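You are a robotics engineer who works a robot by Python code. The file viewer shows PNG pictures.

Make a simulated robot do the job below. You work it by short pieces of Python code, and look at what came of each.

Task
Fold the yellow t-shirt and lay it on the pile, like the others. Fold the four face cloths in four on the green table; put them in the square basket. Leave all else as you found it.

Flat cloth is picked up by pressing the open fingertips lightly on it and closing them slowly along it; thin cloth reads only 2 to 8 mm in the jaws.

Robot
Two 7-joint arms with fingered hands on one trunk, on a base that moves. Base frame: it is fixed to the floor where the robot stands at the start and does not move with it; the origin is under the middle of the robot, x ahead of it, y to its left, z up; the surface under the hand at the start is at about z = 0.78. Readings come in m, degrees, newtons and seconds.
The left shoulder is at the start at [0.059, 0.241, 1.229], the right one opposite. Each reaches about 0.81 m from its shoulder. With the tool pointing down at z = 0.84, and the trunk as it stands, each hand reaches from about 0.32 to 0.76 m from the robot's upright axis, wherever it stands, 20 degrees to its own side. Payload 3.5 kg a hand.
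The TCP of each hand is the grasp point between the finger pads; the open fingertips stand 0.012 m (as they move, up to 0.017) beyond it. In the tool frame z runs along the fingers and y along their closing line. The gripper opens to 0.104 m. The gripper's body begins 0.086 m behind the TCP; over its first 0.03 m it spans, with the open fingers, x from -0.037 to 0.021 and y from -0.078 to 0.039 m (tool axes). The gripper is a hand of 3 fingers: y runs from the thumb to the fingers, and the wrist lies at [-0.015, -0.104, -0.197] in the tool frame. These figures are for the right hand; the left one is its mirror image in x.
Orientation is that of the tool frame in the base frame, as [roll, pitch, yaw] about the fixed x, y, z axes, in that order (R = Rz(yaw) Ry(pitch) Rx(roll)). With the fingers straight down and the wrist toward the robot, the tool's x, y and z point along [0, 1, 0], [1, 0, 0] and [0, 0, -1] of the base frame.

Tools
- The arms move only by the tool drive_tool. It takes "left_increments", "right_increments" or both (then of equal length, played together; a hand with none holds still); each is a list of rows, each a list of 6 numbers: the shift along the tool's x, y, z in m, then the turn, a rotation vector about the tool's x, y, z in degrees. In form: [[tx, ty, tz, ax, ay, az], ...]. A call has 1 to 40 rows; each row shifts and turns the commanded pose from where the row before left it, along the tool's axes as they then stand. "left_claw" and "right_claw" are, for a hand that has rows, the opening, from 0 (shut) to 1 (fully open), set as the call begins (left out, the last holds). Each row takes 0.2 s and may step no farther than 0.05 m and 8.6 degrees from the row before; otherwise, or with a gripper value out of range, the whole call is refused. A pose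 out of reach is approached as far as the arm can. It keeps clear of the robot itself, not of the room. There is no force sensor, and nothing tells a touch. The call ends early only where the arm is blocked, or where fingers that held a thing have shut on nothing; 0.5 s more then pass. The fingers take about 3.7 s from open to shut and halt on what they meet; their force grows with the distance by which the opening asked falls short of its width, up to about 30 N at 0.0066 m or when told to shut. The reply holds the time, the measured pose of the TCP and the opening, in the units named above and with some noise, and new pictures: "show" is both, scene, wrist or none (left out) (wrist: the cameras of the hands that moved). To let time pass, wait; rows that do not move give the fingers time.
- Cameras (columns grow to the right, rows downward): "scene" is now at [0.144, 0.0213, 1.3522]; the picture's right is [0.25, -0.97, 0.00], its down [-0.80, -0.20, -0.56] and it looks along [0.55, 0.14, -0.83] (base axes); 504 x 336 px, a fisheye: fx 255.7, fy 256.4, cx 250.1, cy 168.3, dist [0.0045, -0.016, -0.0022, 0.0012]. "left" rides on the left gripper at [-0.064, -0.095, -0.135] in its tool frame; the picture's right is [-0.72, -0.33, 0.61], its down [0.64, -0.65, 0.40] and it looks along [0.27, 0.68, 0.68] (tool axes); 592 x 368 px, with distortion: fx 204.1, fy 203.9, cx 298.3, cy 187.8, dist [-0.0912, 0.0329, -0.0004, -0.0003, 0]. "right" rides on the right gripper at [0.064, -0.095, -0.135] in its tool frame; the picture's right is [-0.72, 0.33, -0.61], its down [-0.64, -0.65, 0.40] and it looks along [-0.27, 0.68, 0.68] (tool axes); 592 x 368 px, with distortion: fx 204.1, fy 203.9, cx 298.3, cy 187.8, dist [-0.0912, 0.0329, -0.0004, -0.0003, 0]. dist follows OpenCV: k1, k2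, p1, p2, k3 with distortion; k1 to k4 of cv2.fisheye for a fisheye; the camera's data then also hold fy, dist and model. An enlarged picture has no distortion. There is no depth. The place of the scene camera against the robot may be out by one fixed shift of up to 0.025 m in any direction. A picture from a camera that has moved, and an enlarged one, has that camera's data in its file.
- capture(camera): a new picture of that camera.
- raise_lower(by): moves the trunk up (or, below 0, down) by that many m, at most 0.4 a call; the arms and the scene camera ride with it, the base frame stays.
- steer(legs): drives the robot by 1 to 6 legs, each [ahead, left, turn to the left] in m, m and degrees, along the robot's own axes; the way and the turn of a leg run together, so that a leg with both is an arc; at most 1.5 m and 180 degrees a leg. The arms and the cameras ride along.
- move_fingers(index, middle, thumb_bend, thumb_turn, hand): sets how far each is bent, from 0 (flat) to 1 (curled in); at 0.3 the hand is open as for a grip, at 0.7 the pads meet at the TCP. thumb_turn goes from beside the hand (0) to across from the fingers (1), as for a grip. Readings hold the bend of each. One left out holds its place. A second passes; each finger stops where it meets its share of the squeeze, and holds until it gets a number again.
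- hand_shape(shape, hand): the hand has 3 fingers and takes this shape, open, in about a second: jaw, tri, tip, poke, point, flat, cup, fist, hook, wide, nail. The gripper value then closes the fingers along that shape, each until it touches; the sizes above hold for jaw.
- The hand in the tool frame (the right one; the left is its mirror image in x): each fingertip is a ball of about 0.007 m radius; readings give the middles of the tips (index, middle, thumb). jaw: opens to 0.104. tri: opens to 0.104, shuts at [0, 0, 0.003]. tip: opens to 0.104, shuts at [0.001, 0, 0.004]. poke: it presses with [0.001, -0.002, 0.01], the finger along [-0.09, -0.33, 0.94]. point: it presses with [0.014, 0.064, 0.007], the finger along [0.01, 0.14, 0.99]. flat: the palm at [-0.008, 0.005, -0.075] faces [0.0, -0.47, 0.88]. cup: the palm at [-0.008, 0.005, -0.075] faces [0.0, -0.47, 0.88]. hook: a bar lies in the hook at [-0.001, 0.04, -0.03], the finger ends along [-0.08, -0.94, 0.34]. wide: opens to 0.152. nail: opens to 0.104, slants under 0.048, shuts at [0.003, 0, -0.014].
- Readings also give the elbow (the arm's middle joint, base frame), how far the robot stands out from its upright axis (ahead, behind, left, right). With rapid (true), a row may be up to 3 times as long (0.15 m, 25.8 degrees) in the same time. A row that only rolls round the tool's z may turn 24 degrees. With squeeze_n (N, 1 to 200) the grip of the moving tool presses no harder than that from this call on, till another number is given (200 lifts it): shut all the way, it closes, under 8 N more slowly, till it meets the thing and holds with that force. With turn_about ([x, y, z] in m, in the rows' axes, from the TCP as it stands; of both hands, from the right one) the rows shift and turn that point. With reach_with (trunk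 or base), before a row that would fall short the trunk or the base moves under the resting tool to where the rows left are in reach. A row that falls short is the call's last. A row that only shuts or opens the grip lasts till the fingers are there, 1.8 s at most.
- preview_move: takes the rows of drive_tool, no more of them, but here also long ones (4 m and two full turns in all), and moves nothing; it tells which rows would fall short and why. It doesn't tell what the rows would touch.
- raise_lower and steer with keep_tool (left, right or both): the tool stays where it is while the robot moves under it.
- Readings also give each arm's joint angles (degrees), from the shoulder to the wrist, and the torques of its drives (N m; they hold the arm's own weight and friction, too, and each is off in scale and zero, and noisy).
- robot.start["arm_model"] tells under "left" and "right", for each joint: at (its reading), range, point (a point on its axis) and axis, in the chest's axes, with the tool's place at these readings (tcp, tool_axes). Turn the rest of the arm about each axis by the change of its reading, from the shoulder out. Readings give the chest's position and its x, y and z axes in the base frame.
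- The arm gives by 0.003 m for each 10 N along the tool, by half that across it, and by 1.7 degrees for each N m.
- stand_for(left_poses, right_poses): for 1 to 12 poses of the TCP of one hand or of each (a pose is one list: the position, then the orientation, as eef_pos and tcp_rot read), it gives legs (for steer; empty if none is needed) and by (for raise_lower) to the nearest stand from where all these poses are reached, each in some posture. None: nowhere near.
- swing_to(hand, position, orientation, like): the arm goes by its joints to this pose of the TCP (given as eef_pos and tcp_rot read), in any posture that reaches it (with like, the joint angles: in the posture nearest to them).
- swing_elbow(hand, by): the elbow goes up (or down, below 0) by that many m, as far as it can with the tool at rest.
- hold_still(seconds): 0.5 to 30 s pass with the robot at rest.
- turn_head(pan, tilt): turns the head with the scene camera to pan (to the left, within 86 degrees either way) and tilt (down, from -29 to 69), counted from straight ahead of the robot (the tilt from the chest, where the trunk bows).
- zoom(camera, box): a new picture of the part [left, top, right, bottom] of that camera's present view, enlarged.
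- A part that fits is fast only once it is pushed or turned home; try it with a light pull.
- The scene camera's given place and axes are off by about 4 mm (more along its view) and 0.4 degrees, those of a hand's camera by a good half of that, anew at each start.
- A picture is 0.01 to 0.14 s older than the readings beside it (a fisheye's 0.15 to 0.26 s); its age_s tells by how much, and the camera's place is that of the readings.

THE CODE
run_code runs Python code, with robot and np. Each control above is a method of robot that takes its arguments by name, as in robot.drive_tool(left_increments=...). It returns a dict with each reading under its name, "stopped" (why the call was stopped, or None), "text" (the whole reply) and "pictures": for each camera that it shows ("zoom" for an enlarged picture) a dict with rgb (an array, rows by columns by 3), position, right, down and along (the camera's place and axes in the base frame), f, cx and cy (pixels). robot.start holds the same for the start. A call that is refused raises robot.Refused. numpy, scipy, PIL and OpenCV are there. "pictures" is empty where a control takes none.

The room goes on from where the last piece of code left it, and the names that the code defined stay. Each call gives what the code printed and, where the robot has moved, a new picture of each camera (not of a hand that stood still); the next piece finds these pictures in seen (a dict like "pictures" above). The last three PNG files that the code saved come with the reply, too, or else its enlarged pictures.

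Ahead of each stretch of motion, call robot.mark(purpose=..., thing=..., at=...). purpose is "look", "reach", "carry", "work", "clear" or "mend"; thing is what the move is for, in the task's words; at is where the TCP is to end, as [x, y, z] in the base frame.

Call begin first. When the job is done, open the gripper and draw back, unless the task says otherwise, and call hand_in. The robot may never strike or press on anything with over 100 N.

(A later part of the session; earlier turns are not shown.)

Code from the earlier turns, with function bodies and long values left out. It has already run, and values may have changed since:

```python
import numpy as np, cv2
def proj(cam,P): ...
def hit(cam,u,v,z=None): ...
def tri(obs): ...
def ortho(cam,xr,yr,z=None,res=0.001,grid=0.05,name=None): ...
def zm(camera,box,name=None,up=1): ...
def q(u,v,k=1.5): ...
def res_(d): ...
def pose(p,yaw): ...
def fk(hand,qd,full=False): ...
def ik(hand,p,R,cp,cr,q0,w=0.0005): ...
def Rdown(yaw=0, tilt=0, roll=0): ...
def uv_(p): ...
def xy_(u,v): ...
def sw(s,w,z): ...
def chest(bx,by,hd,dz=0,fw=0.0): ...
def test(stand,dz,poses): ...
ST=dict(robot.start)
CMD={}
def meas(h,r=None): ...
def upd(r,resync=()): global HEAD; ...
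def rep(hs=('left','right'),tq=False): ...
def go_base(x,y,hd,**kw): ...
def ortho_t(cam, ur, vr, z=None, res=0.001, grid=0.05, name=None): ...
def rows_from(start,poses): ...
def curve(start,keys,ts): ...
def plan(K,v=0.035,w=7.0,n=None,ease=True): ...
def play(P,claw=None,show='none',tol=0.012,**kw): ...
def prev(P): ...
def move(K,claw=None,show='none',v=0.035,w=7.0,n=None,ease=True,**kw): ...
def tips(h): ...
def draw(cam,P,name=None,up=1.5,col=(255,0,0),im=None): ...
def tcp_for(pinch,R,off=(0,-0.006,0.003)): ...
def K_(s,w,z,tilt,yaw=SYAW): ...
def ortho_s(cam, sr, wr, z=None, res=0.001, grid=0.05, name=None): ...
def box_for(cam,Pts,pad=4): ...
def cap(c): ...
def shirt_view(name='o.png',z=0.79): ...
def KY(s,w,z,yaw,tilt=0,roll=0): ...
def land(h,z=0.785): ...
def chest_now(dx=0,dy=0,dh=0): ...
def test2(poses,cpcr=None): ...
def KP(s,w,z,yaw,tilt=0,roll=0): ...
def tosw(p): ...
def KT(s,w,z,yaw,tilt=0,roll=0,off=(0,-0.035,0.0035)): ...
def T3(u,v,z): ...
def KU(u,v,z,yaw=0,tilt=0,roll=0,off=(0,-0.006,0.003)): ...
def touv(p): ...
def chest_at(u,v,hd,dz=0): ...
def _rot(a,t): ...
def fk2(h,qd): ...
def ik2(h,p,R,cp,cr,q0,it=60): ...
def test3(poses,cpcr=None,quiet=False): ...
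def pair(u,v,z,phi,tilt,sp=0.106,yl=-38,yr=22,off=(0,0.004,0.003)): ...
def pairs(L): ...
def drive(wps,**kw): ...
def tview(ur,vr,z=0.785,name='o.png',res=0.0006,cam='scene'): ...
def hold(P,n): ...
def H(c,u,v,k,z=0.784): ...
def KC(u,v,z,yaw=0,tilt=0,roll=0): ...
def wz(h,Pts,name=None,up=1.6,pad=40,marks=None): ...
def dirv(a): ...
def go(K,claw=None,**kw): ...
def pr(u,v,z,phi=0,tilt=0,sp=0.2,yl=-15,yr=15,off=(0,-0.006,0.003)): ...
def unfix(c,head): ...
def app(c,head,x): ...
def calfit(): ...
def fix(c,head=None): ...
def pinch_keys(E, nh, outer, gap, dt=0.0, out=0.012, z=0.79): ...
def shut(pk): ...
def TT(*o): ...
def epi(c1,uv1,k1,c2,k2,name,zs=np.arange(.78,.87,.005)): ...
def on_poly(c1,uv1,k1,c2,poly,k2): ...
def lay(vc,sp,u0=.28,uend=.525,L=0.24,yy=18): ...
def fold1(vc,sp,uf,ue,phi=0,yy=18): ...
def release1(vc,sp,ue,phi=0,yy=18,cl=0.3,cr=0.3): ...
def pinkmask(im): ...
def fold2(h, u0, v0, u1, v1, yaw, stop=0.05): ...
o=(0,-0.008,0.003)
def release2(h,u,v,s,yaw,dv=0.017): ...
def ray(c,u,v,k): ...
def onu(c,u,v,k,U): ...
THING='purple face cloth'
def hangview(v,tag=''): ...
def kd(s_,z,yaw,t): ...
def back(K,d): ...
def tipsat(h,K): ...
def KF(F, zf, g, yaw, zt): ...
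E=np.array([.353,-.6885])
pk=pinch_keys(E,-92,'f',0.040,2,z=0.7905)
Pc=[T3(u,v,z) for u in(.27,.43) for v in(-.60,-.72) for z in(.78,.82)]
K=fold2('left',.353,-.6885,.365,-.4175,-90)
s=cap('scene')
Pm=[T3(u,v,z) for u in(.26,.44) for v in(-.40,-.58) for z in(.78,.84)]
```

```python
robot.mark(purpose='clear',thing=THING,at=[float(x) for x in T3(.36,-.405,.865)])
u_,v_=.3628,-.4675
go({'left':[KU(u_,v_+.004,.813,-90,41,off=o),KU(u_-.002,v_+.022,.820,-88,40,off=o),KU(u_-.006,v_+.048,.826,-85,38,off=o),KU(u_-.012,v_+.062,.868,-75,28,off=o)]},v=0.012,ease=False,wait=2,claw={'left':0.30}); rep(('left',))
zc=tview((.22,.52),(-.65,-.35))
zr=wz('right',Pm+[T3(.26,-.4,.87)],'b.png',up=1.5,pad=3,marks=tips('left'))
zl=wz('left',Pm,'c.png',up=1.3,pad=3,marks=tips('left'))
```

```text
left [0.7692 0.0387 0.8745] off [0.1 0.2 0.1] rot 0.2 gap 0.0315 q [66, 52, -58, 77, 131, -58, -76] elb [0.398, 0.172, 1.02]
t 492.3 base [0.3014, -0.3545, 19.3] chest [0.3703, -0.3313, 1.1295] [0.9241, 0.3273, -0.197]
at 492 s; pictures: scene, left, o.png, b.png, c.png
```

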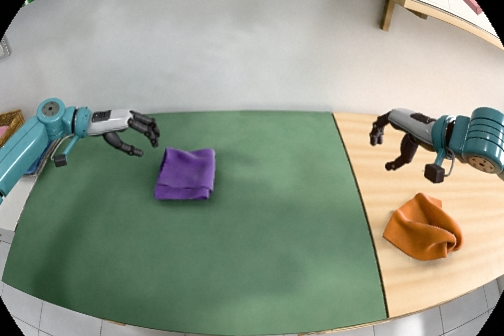

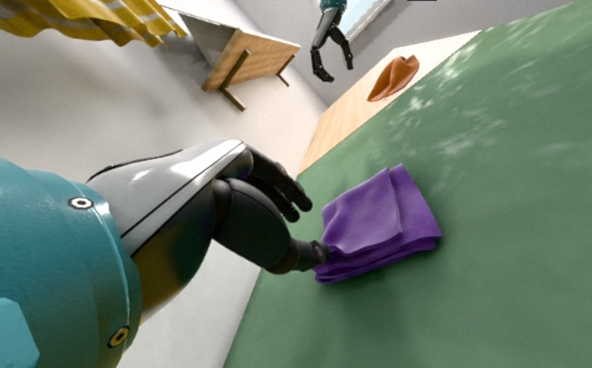

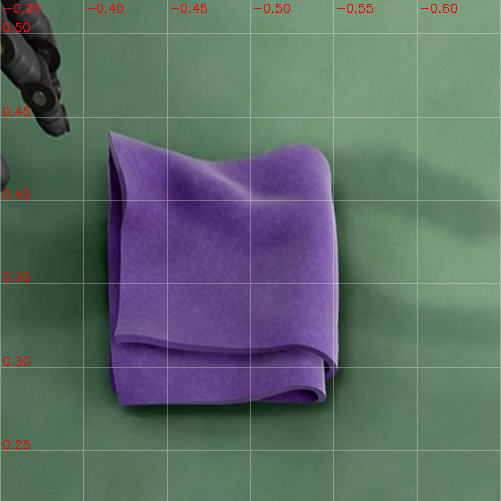

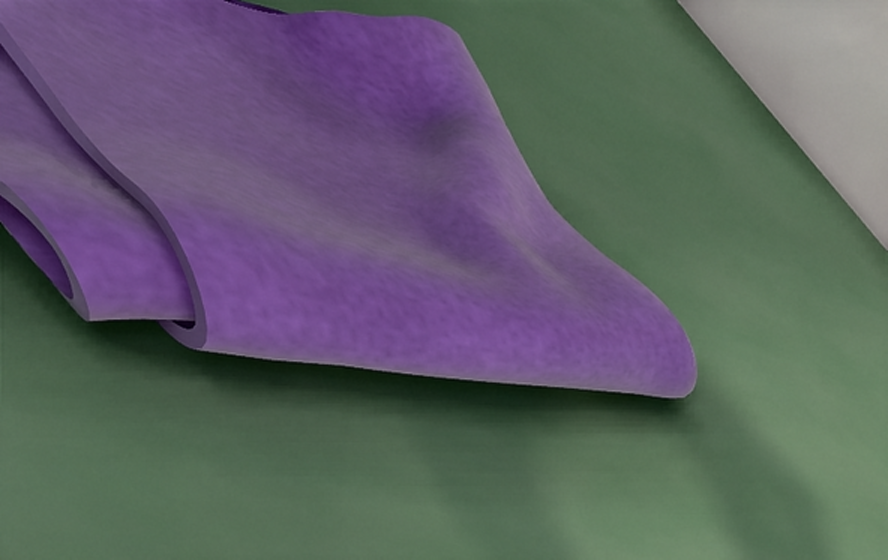

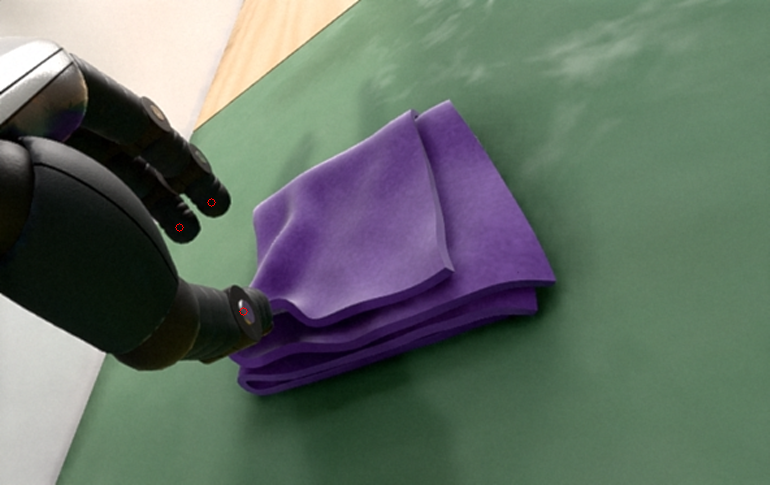

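```python
def ov(u,v,z,ur,vr): return None
s=cap('scene'); za=fix(zm('scene',box_for(s,Pm,2),'a.png',1.6))
Po=[T3(u,v,z) for u in(.06,.32) for v in(-.89,-1.24) for z in(.78,.83)]
zo=fix(zm('scene',box_for(s,Po,2),'b.png',1.9))
zlo=wz('left',Po,'c.png',up=1.6,pad=2,marks=[T3(.175,-.92,.785)])
```

```text
at 492 s; pictures: a.png, b.png, c.png
```

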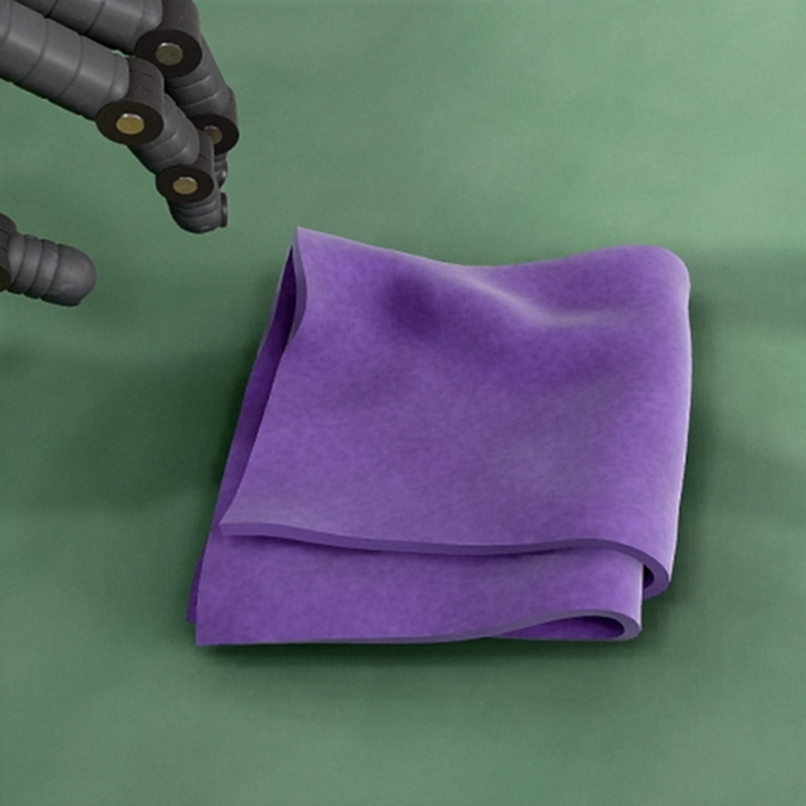

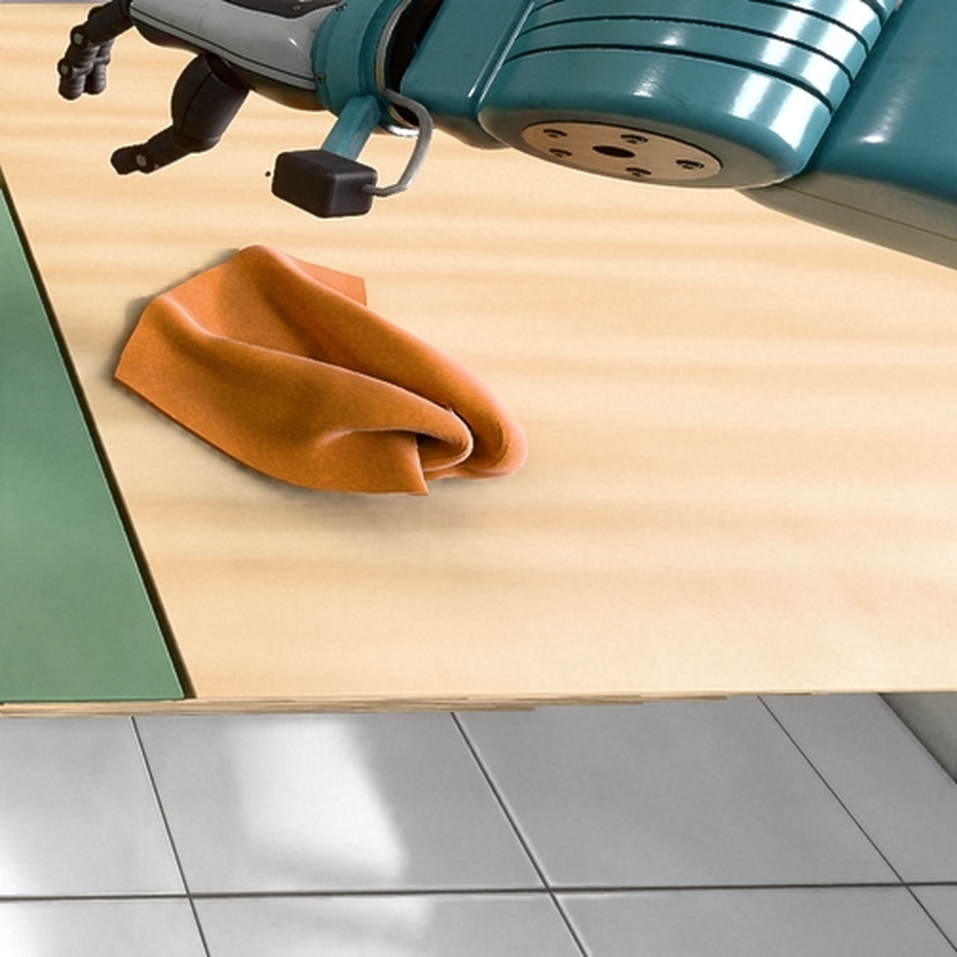

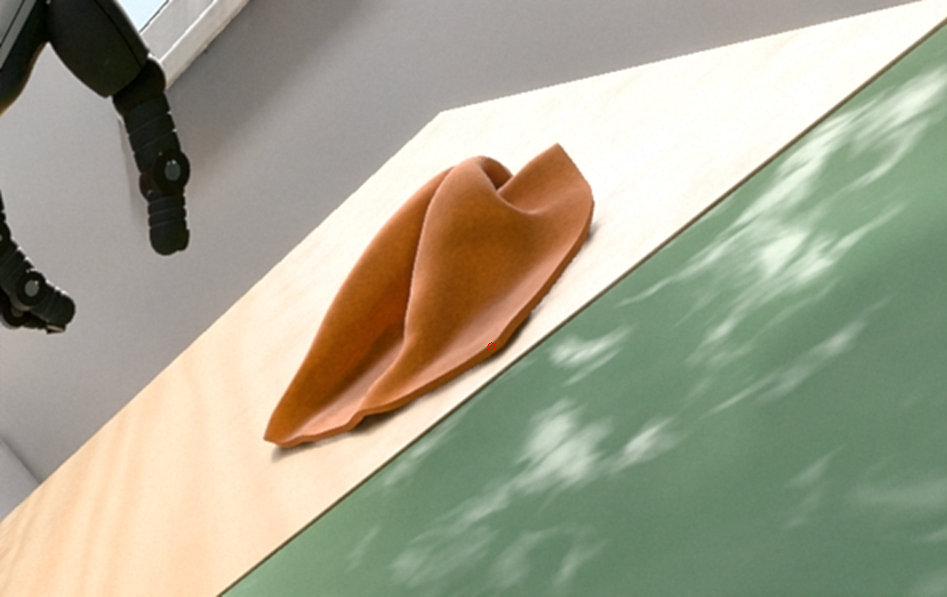

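```python
print('purple C',TT((za,221,524,1.6),(zl,452,270,1.3)),'B',TT((za,197,644,1.6),(zl,555,282,1.3)),'D',TT((za,187,622,1.6),(zl,536,312,1.3)))
print('A',TT((zo,114,376,1.9),(zlo,495,345,1.6)),'B?',TT((zo,427,492,1.9),(zlo,557,144,1.6)),'ridge end',TT((zo,255,245,1.9),(zlo,265,438,1.6)),TT((zo,158,297,1.9),(zlo,360,415,1.6)))
print('C',H(zo,364,278,1.9,.786))
zc=tview((.04,.34),(-1.26,-.88),z=0.787,res=0.0005)
```

```text
purple C (array([ 0.3  , -0.429,  0.807]), array([2.1, 2.1])) B (array([ 0.273, -0.424,  0.789]), array([1.1, 1.1])) D (array([ 0.283, -0.418,  0.786]), array([0.8, 0.8]))
A (array([ 0.176, -0.918,  0.786]), array([2.5, 2.5])) B? (array([ 0.092, -1.058,  0.812]), array([3.8, 3.8])) ridge end (array([ 0.276, -1.063,  0.794]), array([3.8, 3.8])) (array([ 0.233, -0.971,  0.789]), array([4., 4.]))
C [ 0.255 -1.141  0.786]
at 492 s; pictures: o.png
```

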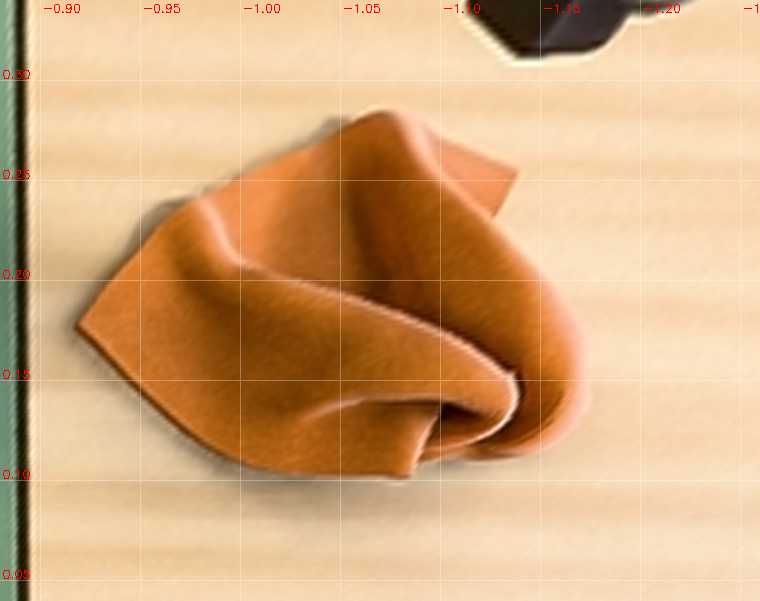

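```python
pA=pinch_keys([.1925,-.930],50,'f',0.04,2); pC=pinch_keys([.2605,-1.1235],-24,'f',0.036,2)
poses=[('left',pA['down'][1]),('right',pC['down'][1]),('left',KU(.24,-.90,.85,0,8))]
for st in [(-.30,-.95,0),(-.33,-1.0,0),(-.36,-1.0,0),(-.33,-1.05,0),(-.36,-.95,0),(-.33,-1.0,10),(-.33,-.9,-10),(-.30,-.9,0)]:
    print(st); test3(poses,chest_at(*st))
```

```text
(-0.3, -0.95, 0)
   left [ 0.183 -0.941  0.79 ] err 0.002 [  99   -3 -114   89   67  -95  146] margin 20 d 0.454 elb [ 0.09 -0.75  1.1 ]
   right [ 0.249 -1.118  0.79 ] err 0.002 [ 88  35 -99 106  40 -83 103] margin 32 d 0.397 elb [ 0.05 -1.34  1.06]
   left [ 0.246 -0.9    0.854] err 0.002 [ 84  25 -88 110  28 -87  86] margin 28 d 0.378 elb [ 0.06 -0.61  1.04]
(-0.33, -1.0, 0)
   left [ 0.183 -0.941  0.79 ] err 0.002 [ 100    6 -114   91   64  -93  141] margin 22 d 0.446 elb [ 0.06 -0.76  1.1 ]
   right [ 0.249 -1.118  0.79 ] err 0.002 [ 89  25 -99  94  42 -82 102] margin 33 d 0.439 elb [ 0.04 -1.34  1.06]
   left [ 0.246 -0.9    0.854] err 0.002 [ 79  32 -80 109  28 -82  76] margin 33 d 0.385 elb [ 0.01 -0.62  1.02]
(-0.36, -1.0, 0)
   left [ 0.183 -0.941  0.79 ] err 0.002 [  98    5 -112   84   62  -92  134] margin 23 d 0.470 elb [ 0.03 -0.76  1.1 ]
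   right [ 0.249 -1.118  0.79 ] err 0.002 [ 87  22 -95  85  42 -80  96] margin 35 d 0.466 elb [ 0.01 -1.33  1.05]
   left [ 0.246 -0.9    0.854] err 0.002 [ 79  30 -79 101  29 -78  72] margin 37 d 0.413 elb [-0.01 -0.64  1.03]
(-0.33, -1.05, 0)
   left [ 0.183 -0.941  0.79 ] err 0.002 [ 100   15 -114   99   61  -92  140] margin 23 d 0.421 elb [ 0.06 -0.76  1.11]
   right [ 0.249 -1.118  0.79 ] err 0.002 [  90   16 -100   88   45  -84  105] margin 31 d 0.458 elb [ 0.06 -1.34  1.06]
   left [ 0.246 -0.9    0.854] err 0.002 [ 76  40 -77 112  29 -78  72] margin 32 d 0.372 elb [-0.01 -0.64  1.03]
(-0.36, -0.95, 0)
   left [ 0.183 -0.941  0.79 ] err 0.002 [  96   -4 -110   74   63  -93  133] margin 19 d 0.498 elb [ 0.03 -0.76  1.09]
   right [ 0.249 -1.118  0.79 ] err 0.002 [ 86  30 -93  90  41 -78  93] margin 37 d 0.453 elb [-0.   -1.32  1.05]
   left [ 0.246 -0.9    0.854] err 0.002 [ 81  21 -81  96  28 -80  75] margin 35 d 0.431 elb [ 0.   -0.63  1.03]
(-0.33, -1.0, 10)
   left [ 0.183 -0.941  0.79 ] err 0.002 [  90   -6 -103   78   53  -98  127] margin 17 d 0.487 elb [ 0.01 -0.75  1.06]
   right [ 0.249 -1.118  0.79 ] err 0.002 [  89   40 -100  106   42  -85  109] margin 30 d 0.396 elb [ 0.07 -1.35  1.07]
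   left [ 0.246 -0.9    0.854] err 0.002 [ 80  17 -82  97  29 -77  71] margin 38 d 0.429 elb [-0.02 -0.64  1.02]
(-0.33, -0.9, -10)
   left [ 0.183 -0.941  0.79 ] err 0.002 [ 100    1 -115   85   71  -95  147] margin 20 d 0.468 elb [ 0.1  -0.75  1.11]
   right [ 0.249 -1.118  0.79 ] err 0.002 [ 85  25 -92  88  40 -76  86] margin 39 d 0.458 elb [-0.03 -1.3   1.04]
   left [ 0.246 -0.9    0.854] err 0.002 [ 86  29 -89 109  30 -88  91] margin 27 d 0.385 elb [ 0.09 -0.61  1.05]
(-0.3, -0.9, 0)
   left [ 0.183 -0.941  0.79 ] err 0.002 [  96  -11 -111   78   67  -97  142] margin 12 d 0.488 elb [ 0.08 -0.74  1.09]
   right [ 0.249 -1.118  0.79 ] err 0.002 [ 85  44 -95 108  38 -81  97] margin 34 d 0.388 elb [ 0.02 -1.33  1.06]
   left [ 0.246 -0.9    0.854] err 0.002 [ 87  15 -92 104  31 -87  91] margin 28 d 0.404 elb [ 0.08 -0.61  1.05]
at 492 s; pictures: none, as the robot has not moved
```

```python
print(H(zo,885,697,1.9,0.0),H(zo,955,780,1.9,0.0),H(zlo,440,111,1.6,.781))
print(ST.get('robot stands out'),[k for k in ST if 'out' in k], touv(np.array(ST['right_elbow'])))
zz=zm('left',[190,0,480,180],'c.png',1.6)
print(H(s,503,150,1,.781))
```

```text
[ 0.032 -2.338  0.   ] [-0.058 -2.335  0.   ] [-0.003 -1.781  0.781]
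None ['stands out', "left joints allow a turn about the tool's z of", "right joints allow a turn about the tool's z of", 'left hand out of reach, approached as far as the arm can'] [[-0.039 -1.151  1.111]]
[ 0.471 -1.714  0.781]
at 492 s; pictures: c.png
```

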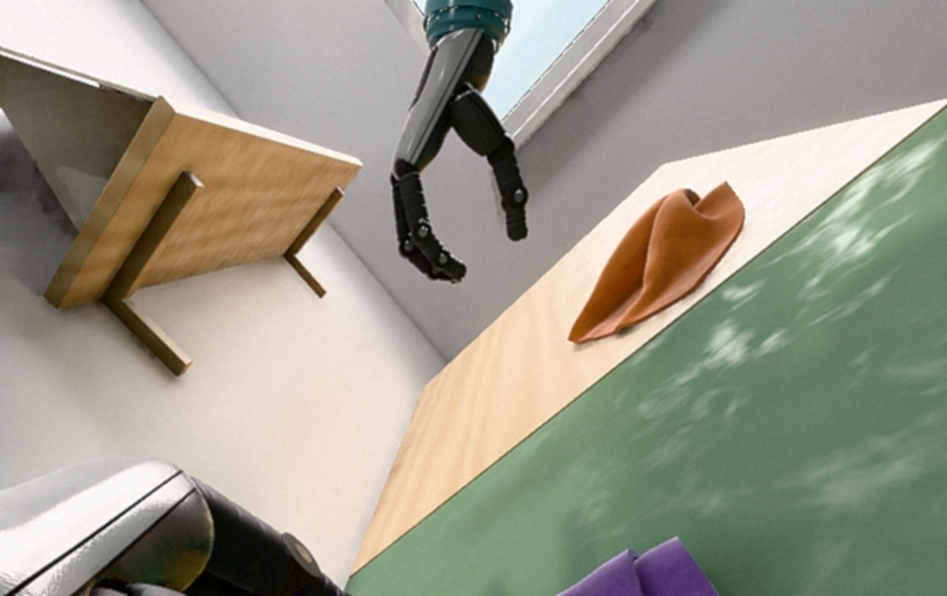

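```python
THING='orange face cloth'
robot.mark(purpose='reach',thing=THING,at=[float(x) for x in pA['down'][1][0]])
r=drive([(-.29,-.77,0),(-.315,-.96,0)]); rep()
zo=tview((.04,.34),(-1.26,-.88),z=0.787,res=0.0005)
s=cap('scene'); zo=fix(zm('scene',box_for(s,Po,2),'b.png',1.9))
zro=wz('right',[T3(u,v,z) for u in(.19,.32) for v in(-1.05,-1.2) for z in(.78,.83)],'c.png',up=1.6,pad=5,marks=[T3(.254,-1.138,.785)])
```

```text
base uv [-0.314 -0.962] -0.1
left [ 0.7941 -0.3092  0.8743] off [0. 0. 0.] rot 0.0 gap 0.0315 q [66, 52, -58, 77, 131, -58, -76] elb [0.422, -0.179, 1.02]
right [ 0.8926 -0.7828  0.9311] off [0. 0. 0.] rot 0.0 gap 0.0405 q [90, 77, -83, 132, 48, -54, 53] elb [0.686, -1.14, 1.111]
t 495.2 base [0.3305, -0.7063, 19.8] chest [0.3988, -0.6824, 1.1295] [0.9214, 0.3351, -0.1969]
at 495 s; pictures: scene, right, left, o.png, b.png, c.png
```

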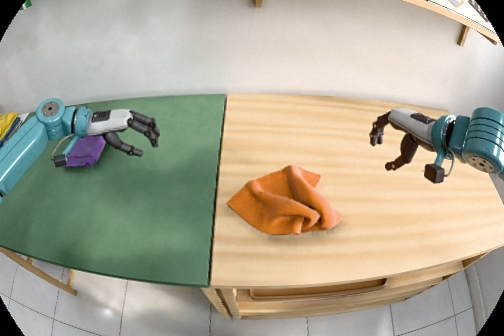

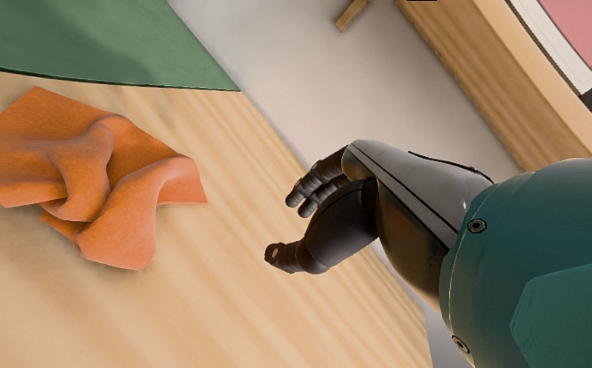

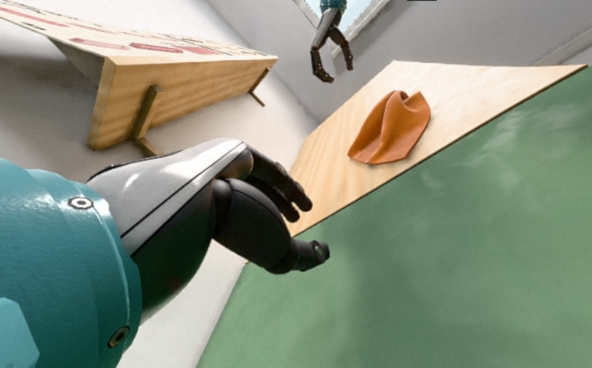

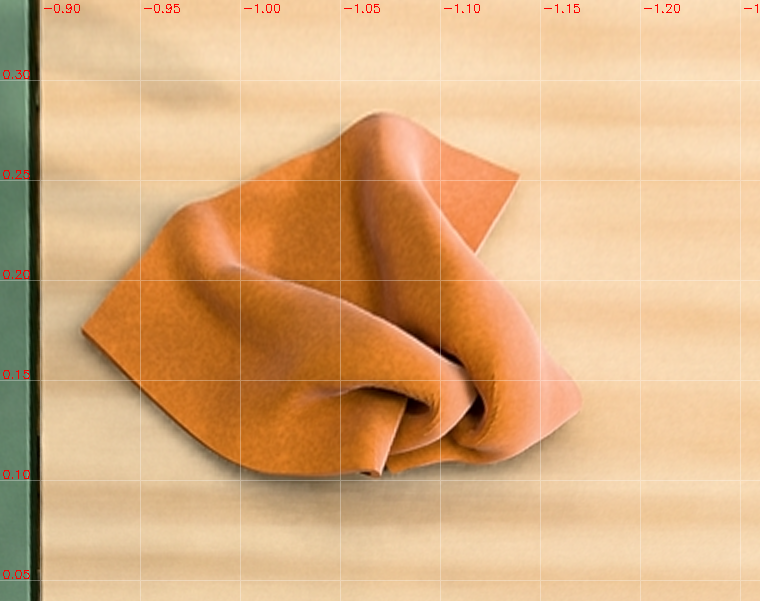

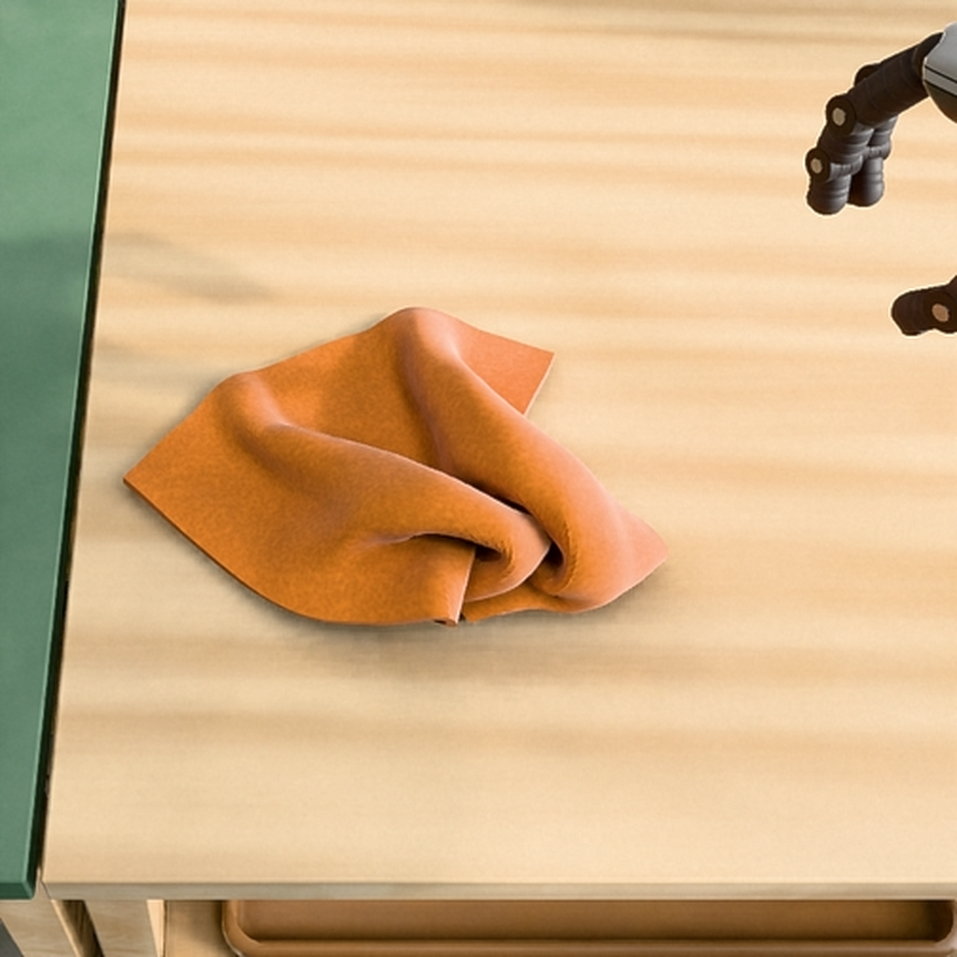

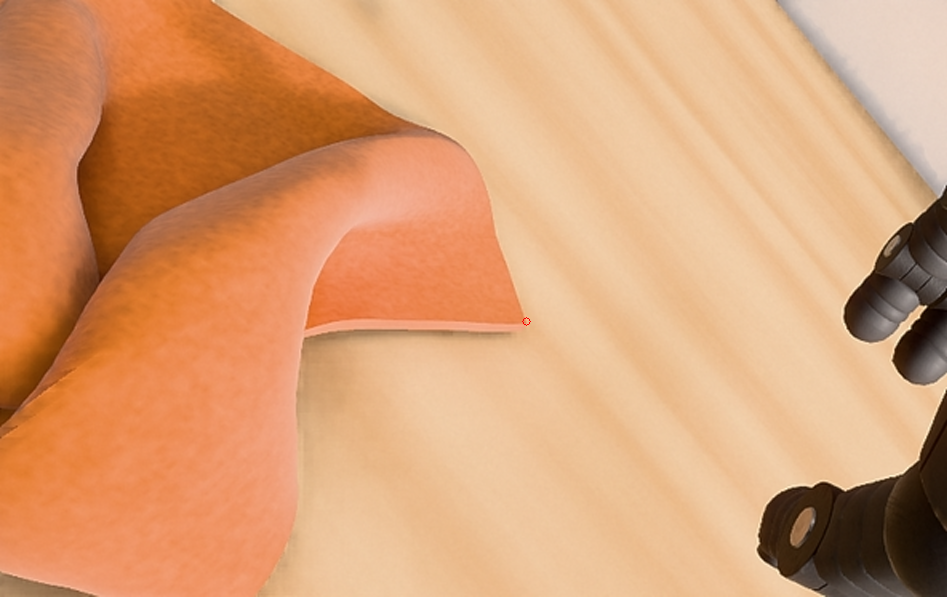

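```python
pA=pinch_keys([.190,-.9325],50,'f',0.04,2,z=0.7905)
robot.mark(purpose='reach',thing=THING,at=[float(x) for x in pA['down'][1][0]])
go({'left':[KC(.235,-.82,.875,-30,14),KC(.20,-.915,.855,22,3),KC(*pA['c'],.818,50,-2)]},v=0.03,w=8,claw={'left':0.385}); rep(('left',))
Pa=[T3(u,v,z) for u in(.12,.26) for v in(-.89,-1.02) for z in(.78,.81)]
zl=wz('left',Pa,'c.png',up=1.4,pad=5)
s=cap('scene'); za=fix(zm('scene',box_for(s,Pa,2))); draw(za,land('left',0.783),'a.png',up=1.5)
```

```text
left [ 0.7896 -0.521   0.818 ] off [0.7 0.2 0. ] rot 0.2 gap 0.0386 q [82, 3, -89, 90, 45, -115, 131] elb [0.607, -0.363, 1.027]
t 499.3 base [0.3306, -0.7068, 19.8] chest [0.3987, -0.6827, 1.1299] [0.9214, 0.3352, -0.1965]
at 499 s; pictures: scene, left, c.png, a.png
```

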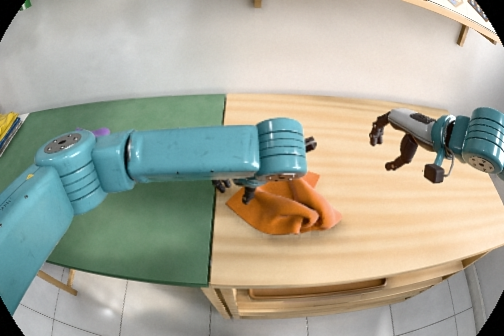

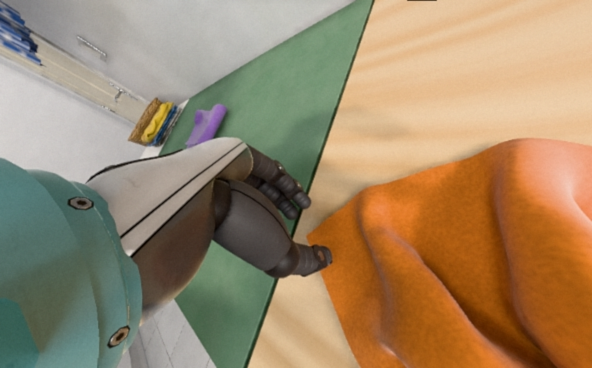

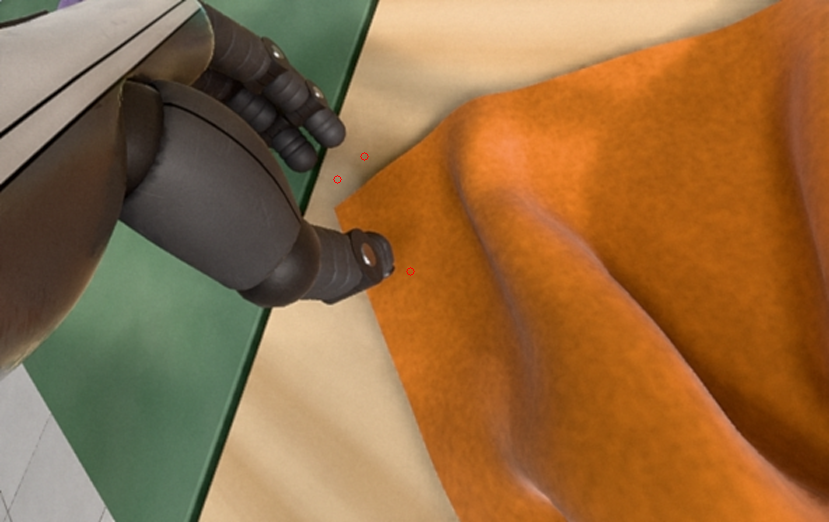

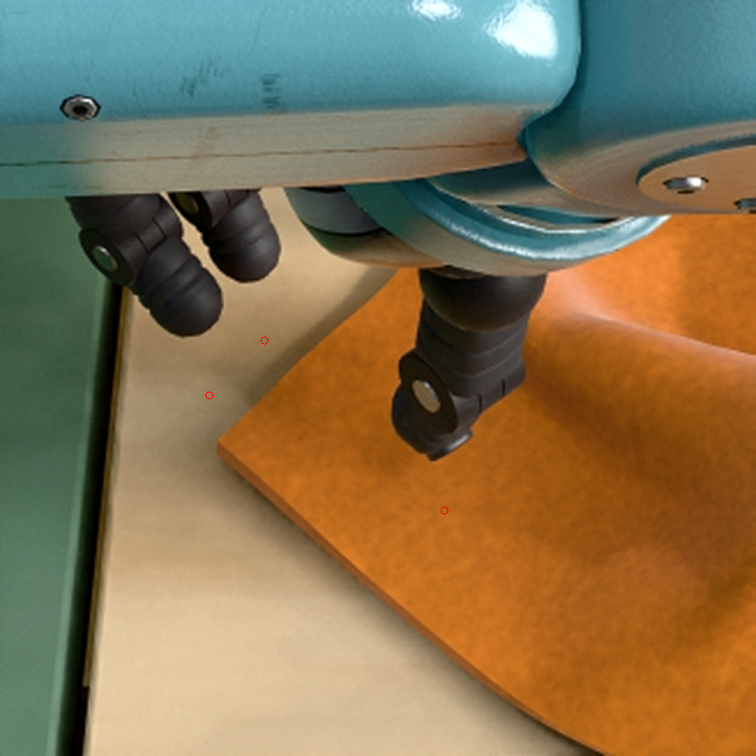

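```python
go({'left':[pA['down'][1]]},v=0.012); rep(('left',)); print(touv(tips('left')))
shut({'left':pA}); rep(('left',))
robot.mark(purpose='reach',thing=THING,at=[float(x) for x in pC['down'][1][0]])
K={'left':[KU(.183,-.938,.812,40,1),KU(.198,-.918,.828,10,6),KU(.208,-.908,.83,-14,10)],
   'right':[KC(.205,-1.215,.905,5,9),KC(.24,-1.16,.865,-12,3),KC(*pC['c'],.835,-24,-2)]}
go(K,v=0.022,w=7,claw={'right':0.36}); rep()
Pc=[T3(u,v,z) for u in(.19,.30) for v in(-1.06,-1.17) for z in(.78,.82)]
zr=wz('right',Pc,'b.png',up=1.4,pad=10)
zl=wz('left',Pc+[CMD['left'][0]],'c.png',up=1.4,pad=15,marks=land('right',.783))
```

```text
left [ 0.7895 -0.5215  0.7928] off [ 0.6 -0.3  2.3] rot 0.1 gap 0.0391 q [85, 3, -96, 88, 50, -108, 135] elb [0.612, -0.364, 1.037]
t 500.6 base [0.3306, -0.7068, 19.8] chest [0.3988, -0.6827, 1.1287] [0.9212, 0.3352, -0.1974]
[[ 0.203 -0.928  0.788]
 [ 0.19  -0.917  0.787]
 [ 0.161 -0.965  0.791]]
left [ 0.7865 -0.5304  0.7932] off [1.  0.2 2.7] rot 0.1 gap 0.0 q [87, 1, -99, 88, 52, -108, 138] elb [0.617, -0.372, 1.045]
t 502.9 base [0.3355, -0.7107, 20.0] chest [0.3987, -0.6828, 1.129] [0.9213, 0.3351, -0.1971]
left [ 0.8084 -0.4777  0.8346] off [ 0.4 -0.3  0.6] rot 0.3 gap 0.0 q [102, 28, -114, 116, 28, -66, 97] elb [0.556, -0.243, 1.115]
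right [ 0.9122 -0.662   0.8345] off [-0.2 -0.2 -0.5] rot 0.2 gap 0.0378 q [84, 33, -85, 104, 40, -92, 94] elb [0.788, -0.948, 1.048]
t 505.8 base [0.3355, -0.7107, 20.0] chest [0.3987, -0.6827, 1.1297] [0.9214, 0.3352, -0.1967]
at 506 s; pictures: scene, right, left, b.png, c.png
```

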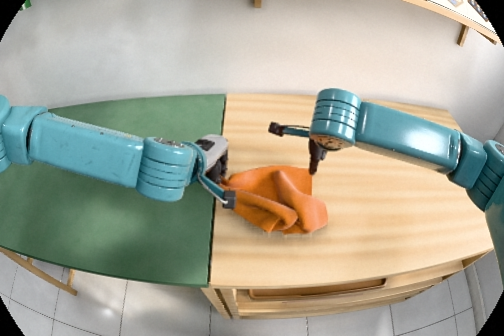

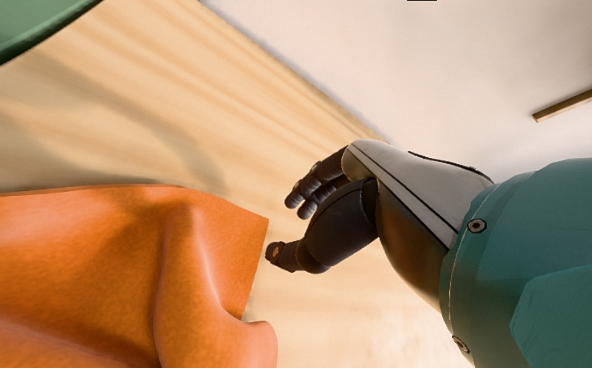

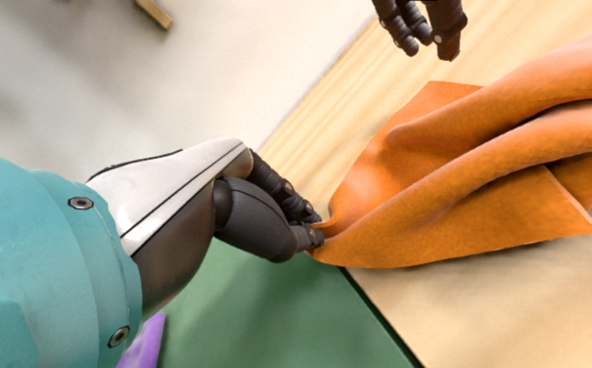

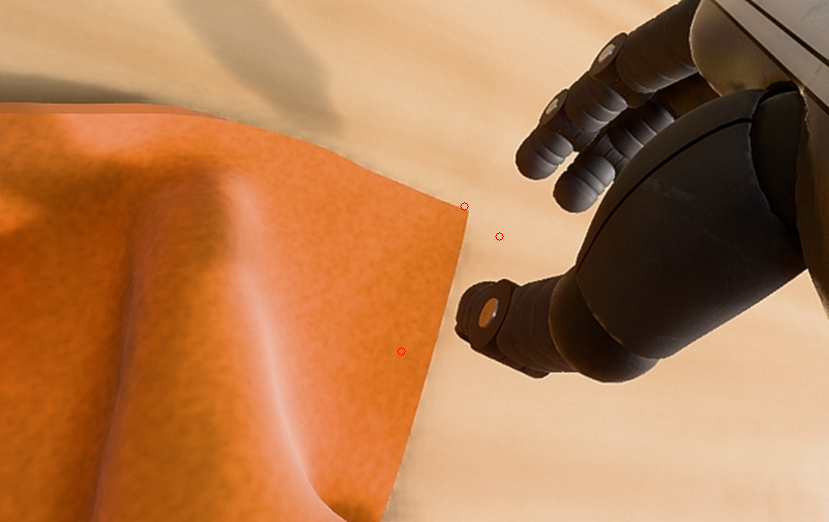

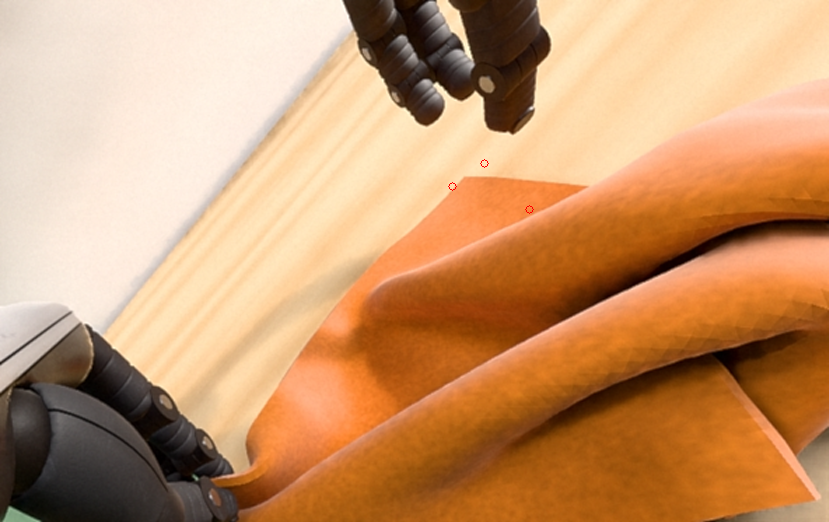

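```python
Cc=H(zr,468,210,1.4,.786); e1=H(zr,330,150,1.4,.786); e2=H(zr,400,465,1.4,.786); print(Cc,e1,e2,TT((zr,468,210,1.4),(zl,465,177,1.4)))
he=np.degrees(np.arctan2(*(e1-Cc)[1::-1])); print(he,np.degrees(np.arctan2(*(e2-Cc)[1::-1])))
pC=pinch_keys(Cc[:2]+dirv(he)*0.019,he-90,'f',0.0378,2,z=0.7905); print(pC['c'],pC['yaw'])
go({'right':pC['down']},v=0.014); rep(('right',)); print(touv(tips('right')))
zr=wz('right',Pc,'b.png',up=1.4,pad=10)
```

```text
[ 0.273 -1.124  0.786] [ 0.28  -1.072  0.786] [ 0.193 -1.11   0.786] (array([ 0.272, -1.127,  0.784]), array([2.4, 2.4]))
82.33319573818584 170.0737544933483
[ 0.26175909 -1.10331542] -7.66680426181415
right [ 0.9201 -0.644   0.7925] off [ 0.4 -0.7  2. ] rot 0.2 gap 0.0382 q [80, 34, -88, 100, 37, -76, 80] elb [0.783, -0.953, 1.032]
t 507.3 base [0.3355, -0.7107, 20.0] chest [0.3981, -0.6829, 1.1299] [0.9215, 0.3352, -0.196]
[[ 0.287 -1.101  0.787]
 [ 0.286 -1.118  0.787]
 [ 0.235 -1.1    0.79 ]]
at 507 s; pictures: scene, right, b.png
```

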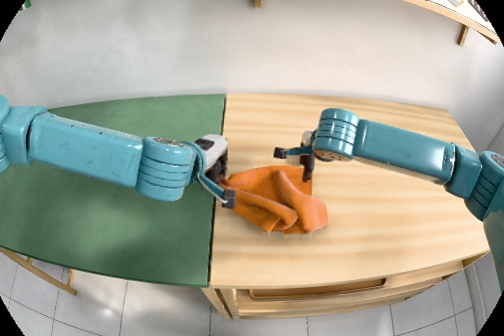

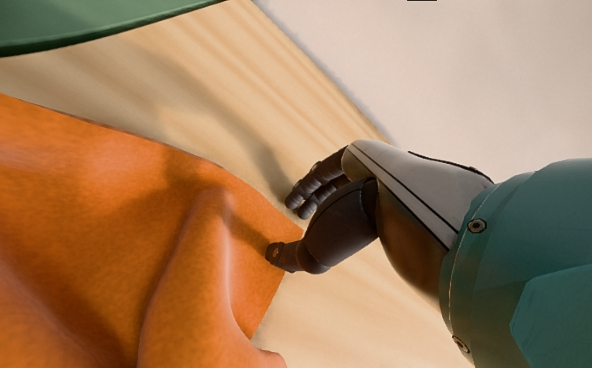

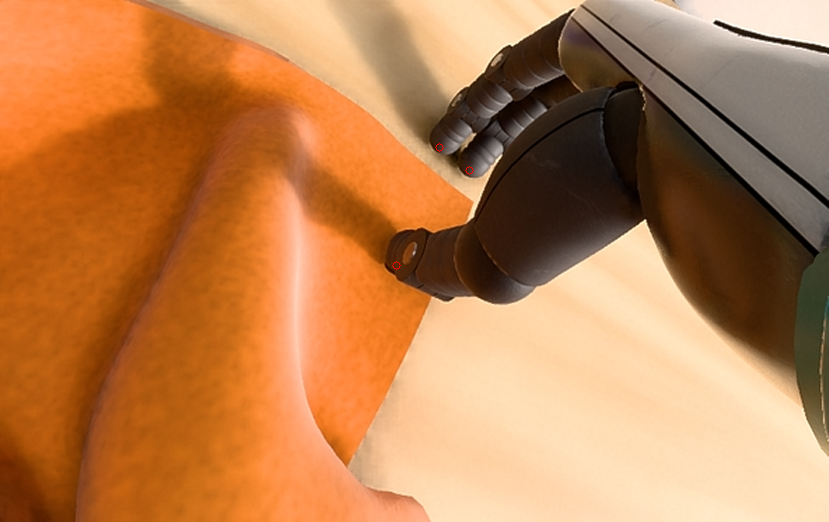

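```python
shut({'right':pC}); rep(('right',))
sp=.218
Kh=pairs([pr(.21,-1.015,.97,0,24,sp-.004,-18,14),pr(.21,-1.015,1.08,0,34,sp,-18,18)])
K={'left':[KU(.208,-.907,.865,-16,13)]+Kh['left'],'right':[KU(.24,-1.108,.85,-2,6)]+Kh['right']}
robot.mark(purpose='carry',thing=THING,at=[float(x) for x in K['right'][-1][0]])
go(K,v=0.026); rep()
Ph=[T3(.21,-1.015+dv,z) for dv in(-.17,.17) for z in(.79,1.11)]
s=cap('scene'); za=fix(zm('scene',box_for(s,Ph,3),'a.png',1.7))
```

```text
right [ 0.9106 -0.6451  0.7934] off [0.2 0.2 2.9] rot 0.3 gap 0.0 q [81, 34, -89, 102, 36, -77, 82] elb [0.783, -0.956, 1.034]
t 509.4 base [0.3355, -0.7107, 20.0] chest [0.3983, -0.683, 1.13] [0.9215, 0.3352, -0.196]
left [ 0.8073 -0.4759  1.0862] off [ 0.2 -0.6  0.4] rot 0.2 gap 0.0 q [124, 39, -99, 133, 35, -72, 92] elb [0.498, -0.213, 1.221]
right [ 0.8809 -0.6789  1.0858] off [ 0.3 -0.5 -0. ] rot 0.1 gap 0.0 q [101, 62, -74, 138, 39, -66, 68] elb [0.74, -1.085, 1.133]
t 512.8 base [0.3355, -0.7107, 20.0] chest [0.3988, -0.6828, 1.1298] [0.9214, 0.3352, -0.1967]
at 513 s; pictures: scene, right, left, a.png
```

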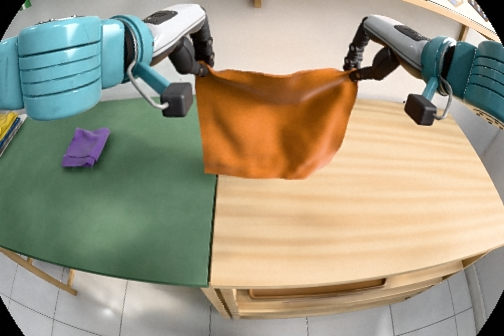

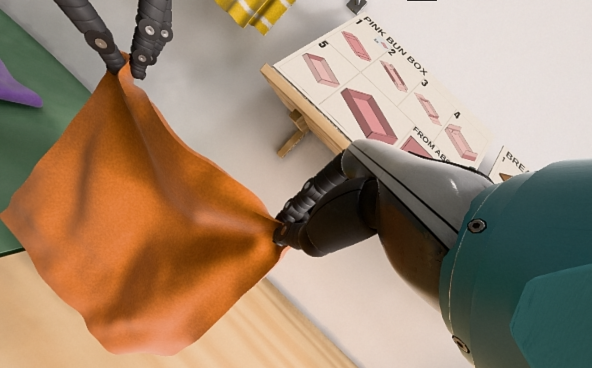

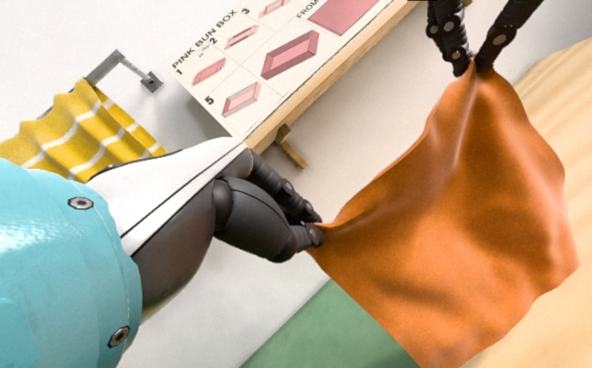

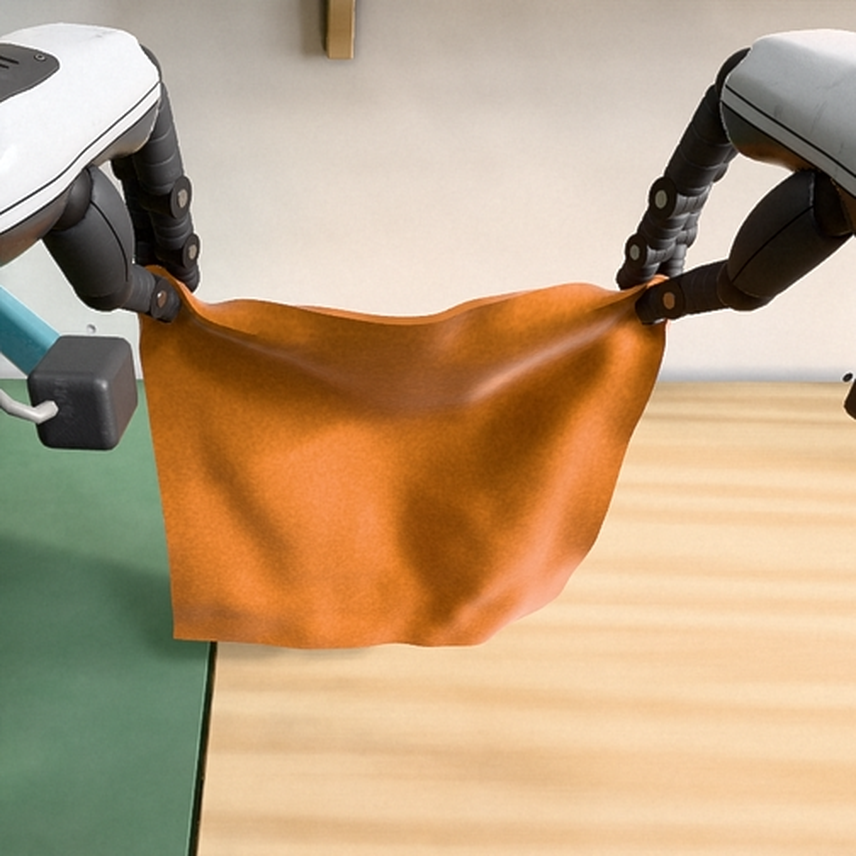

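```python
robot.mark(purpose='carry',thing=THING,at=[float(x) for x in T3(.30,-.83,1.08)])
r=drive([(-.285,-.78,0),(-.222,-.665,0)]); rep()
print(touv(CMD['left'][0]),touv(CMD['right'][0]))
Ph=[T3(.30,-.718+dv,z) for dv in(-.17,.17) for z in(.79,1.11)]
s=cap('scene'); za=fix(zm('scene',box_for(s,Ph,3),'a.png',1.7))
zr=wz('right',Ph,'b.png',up=1.5,pad=0,marks=tips('left'))
zl=wz('left',Ph,'c.png',up=1.5,pad=0,marks=tips('right'))
```

```text
base uv [-0.228 -0.661] 0.1
left [ 0.7876 -0.1619  1.0858] off [0. 0. 0.] rot 0.0 gap 0.0 q [124, 39, -99, 133, 35, -72, 92] elb [0.478, 0.101, 1.221]
right [ 0.8611 -0.3651  1.0858] off [0. 0. 0.] rot 0.0 gap 0.0 q [101, 62, -74, 138, 39, -66, 68] elb [0.721, -0.772, 1.133]
t 516.0 base [0.3088, -0.3944, 20.0] chest [0.3792, -0.369, 1.1298] [0.9213, 0.3353, -0.1968]
[[ 0.301 -0.606  1.086]] [[ 0.301 -0.822  1.086]]
at 517 s; pictures: scene, right, left, a.png, b.png, c.png
```

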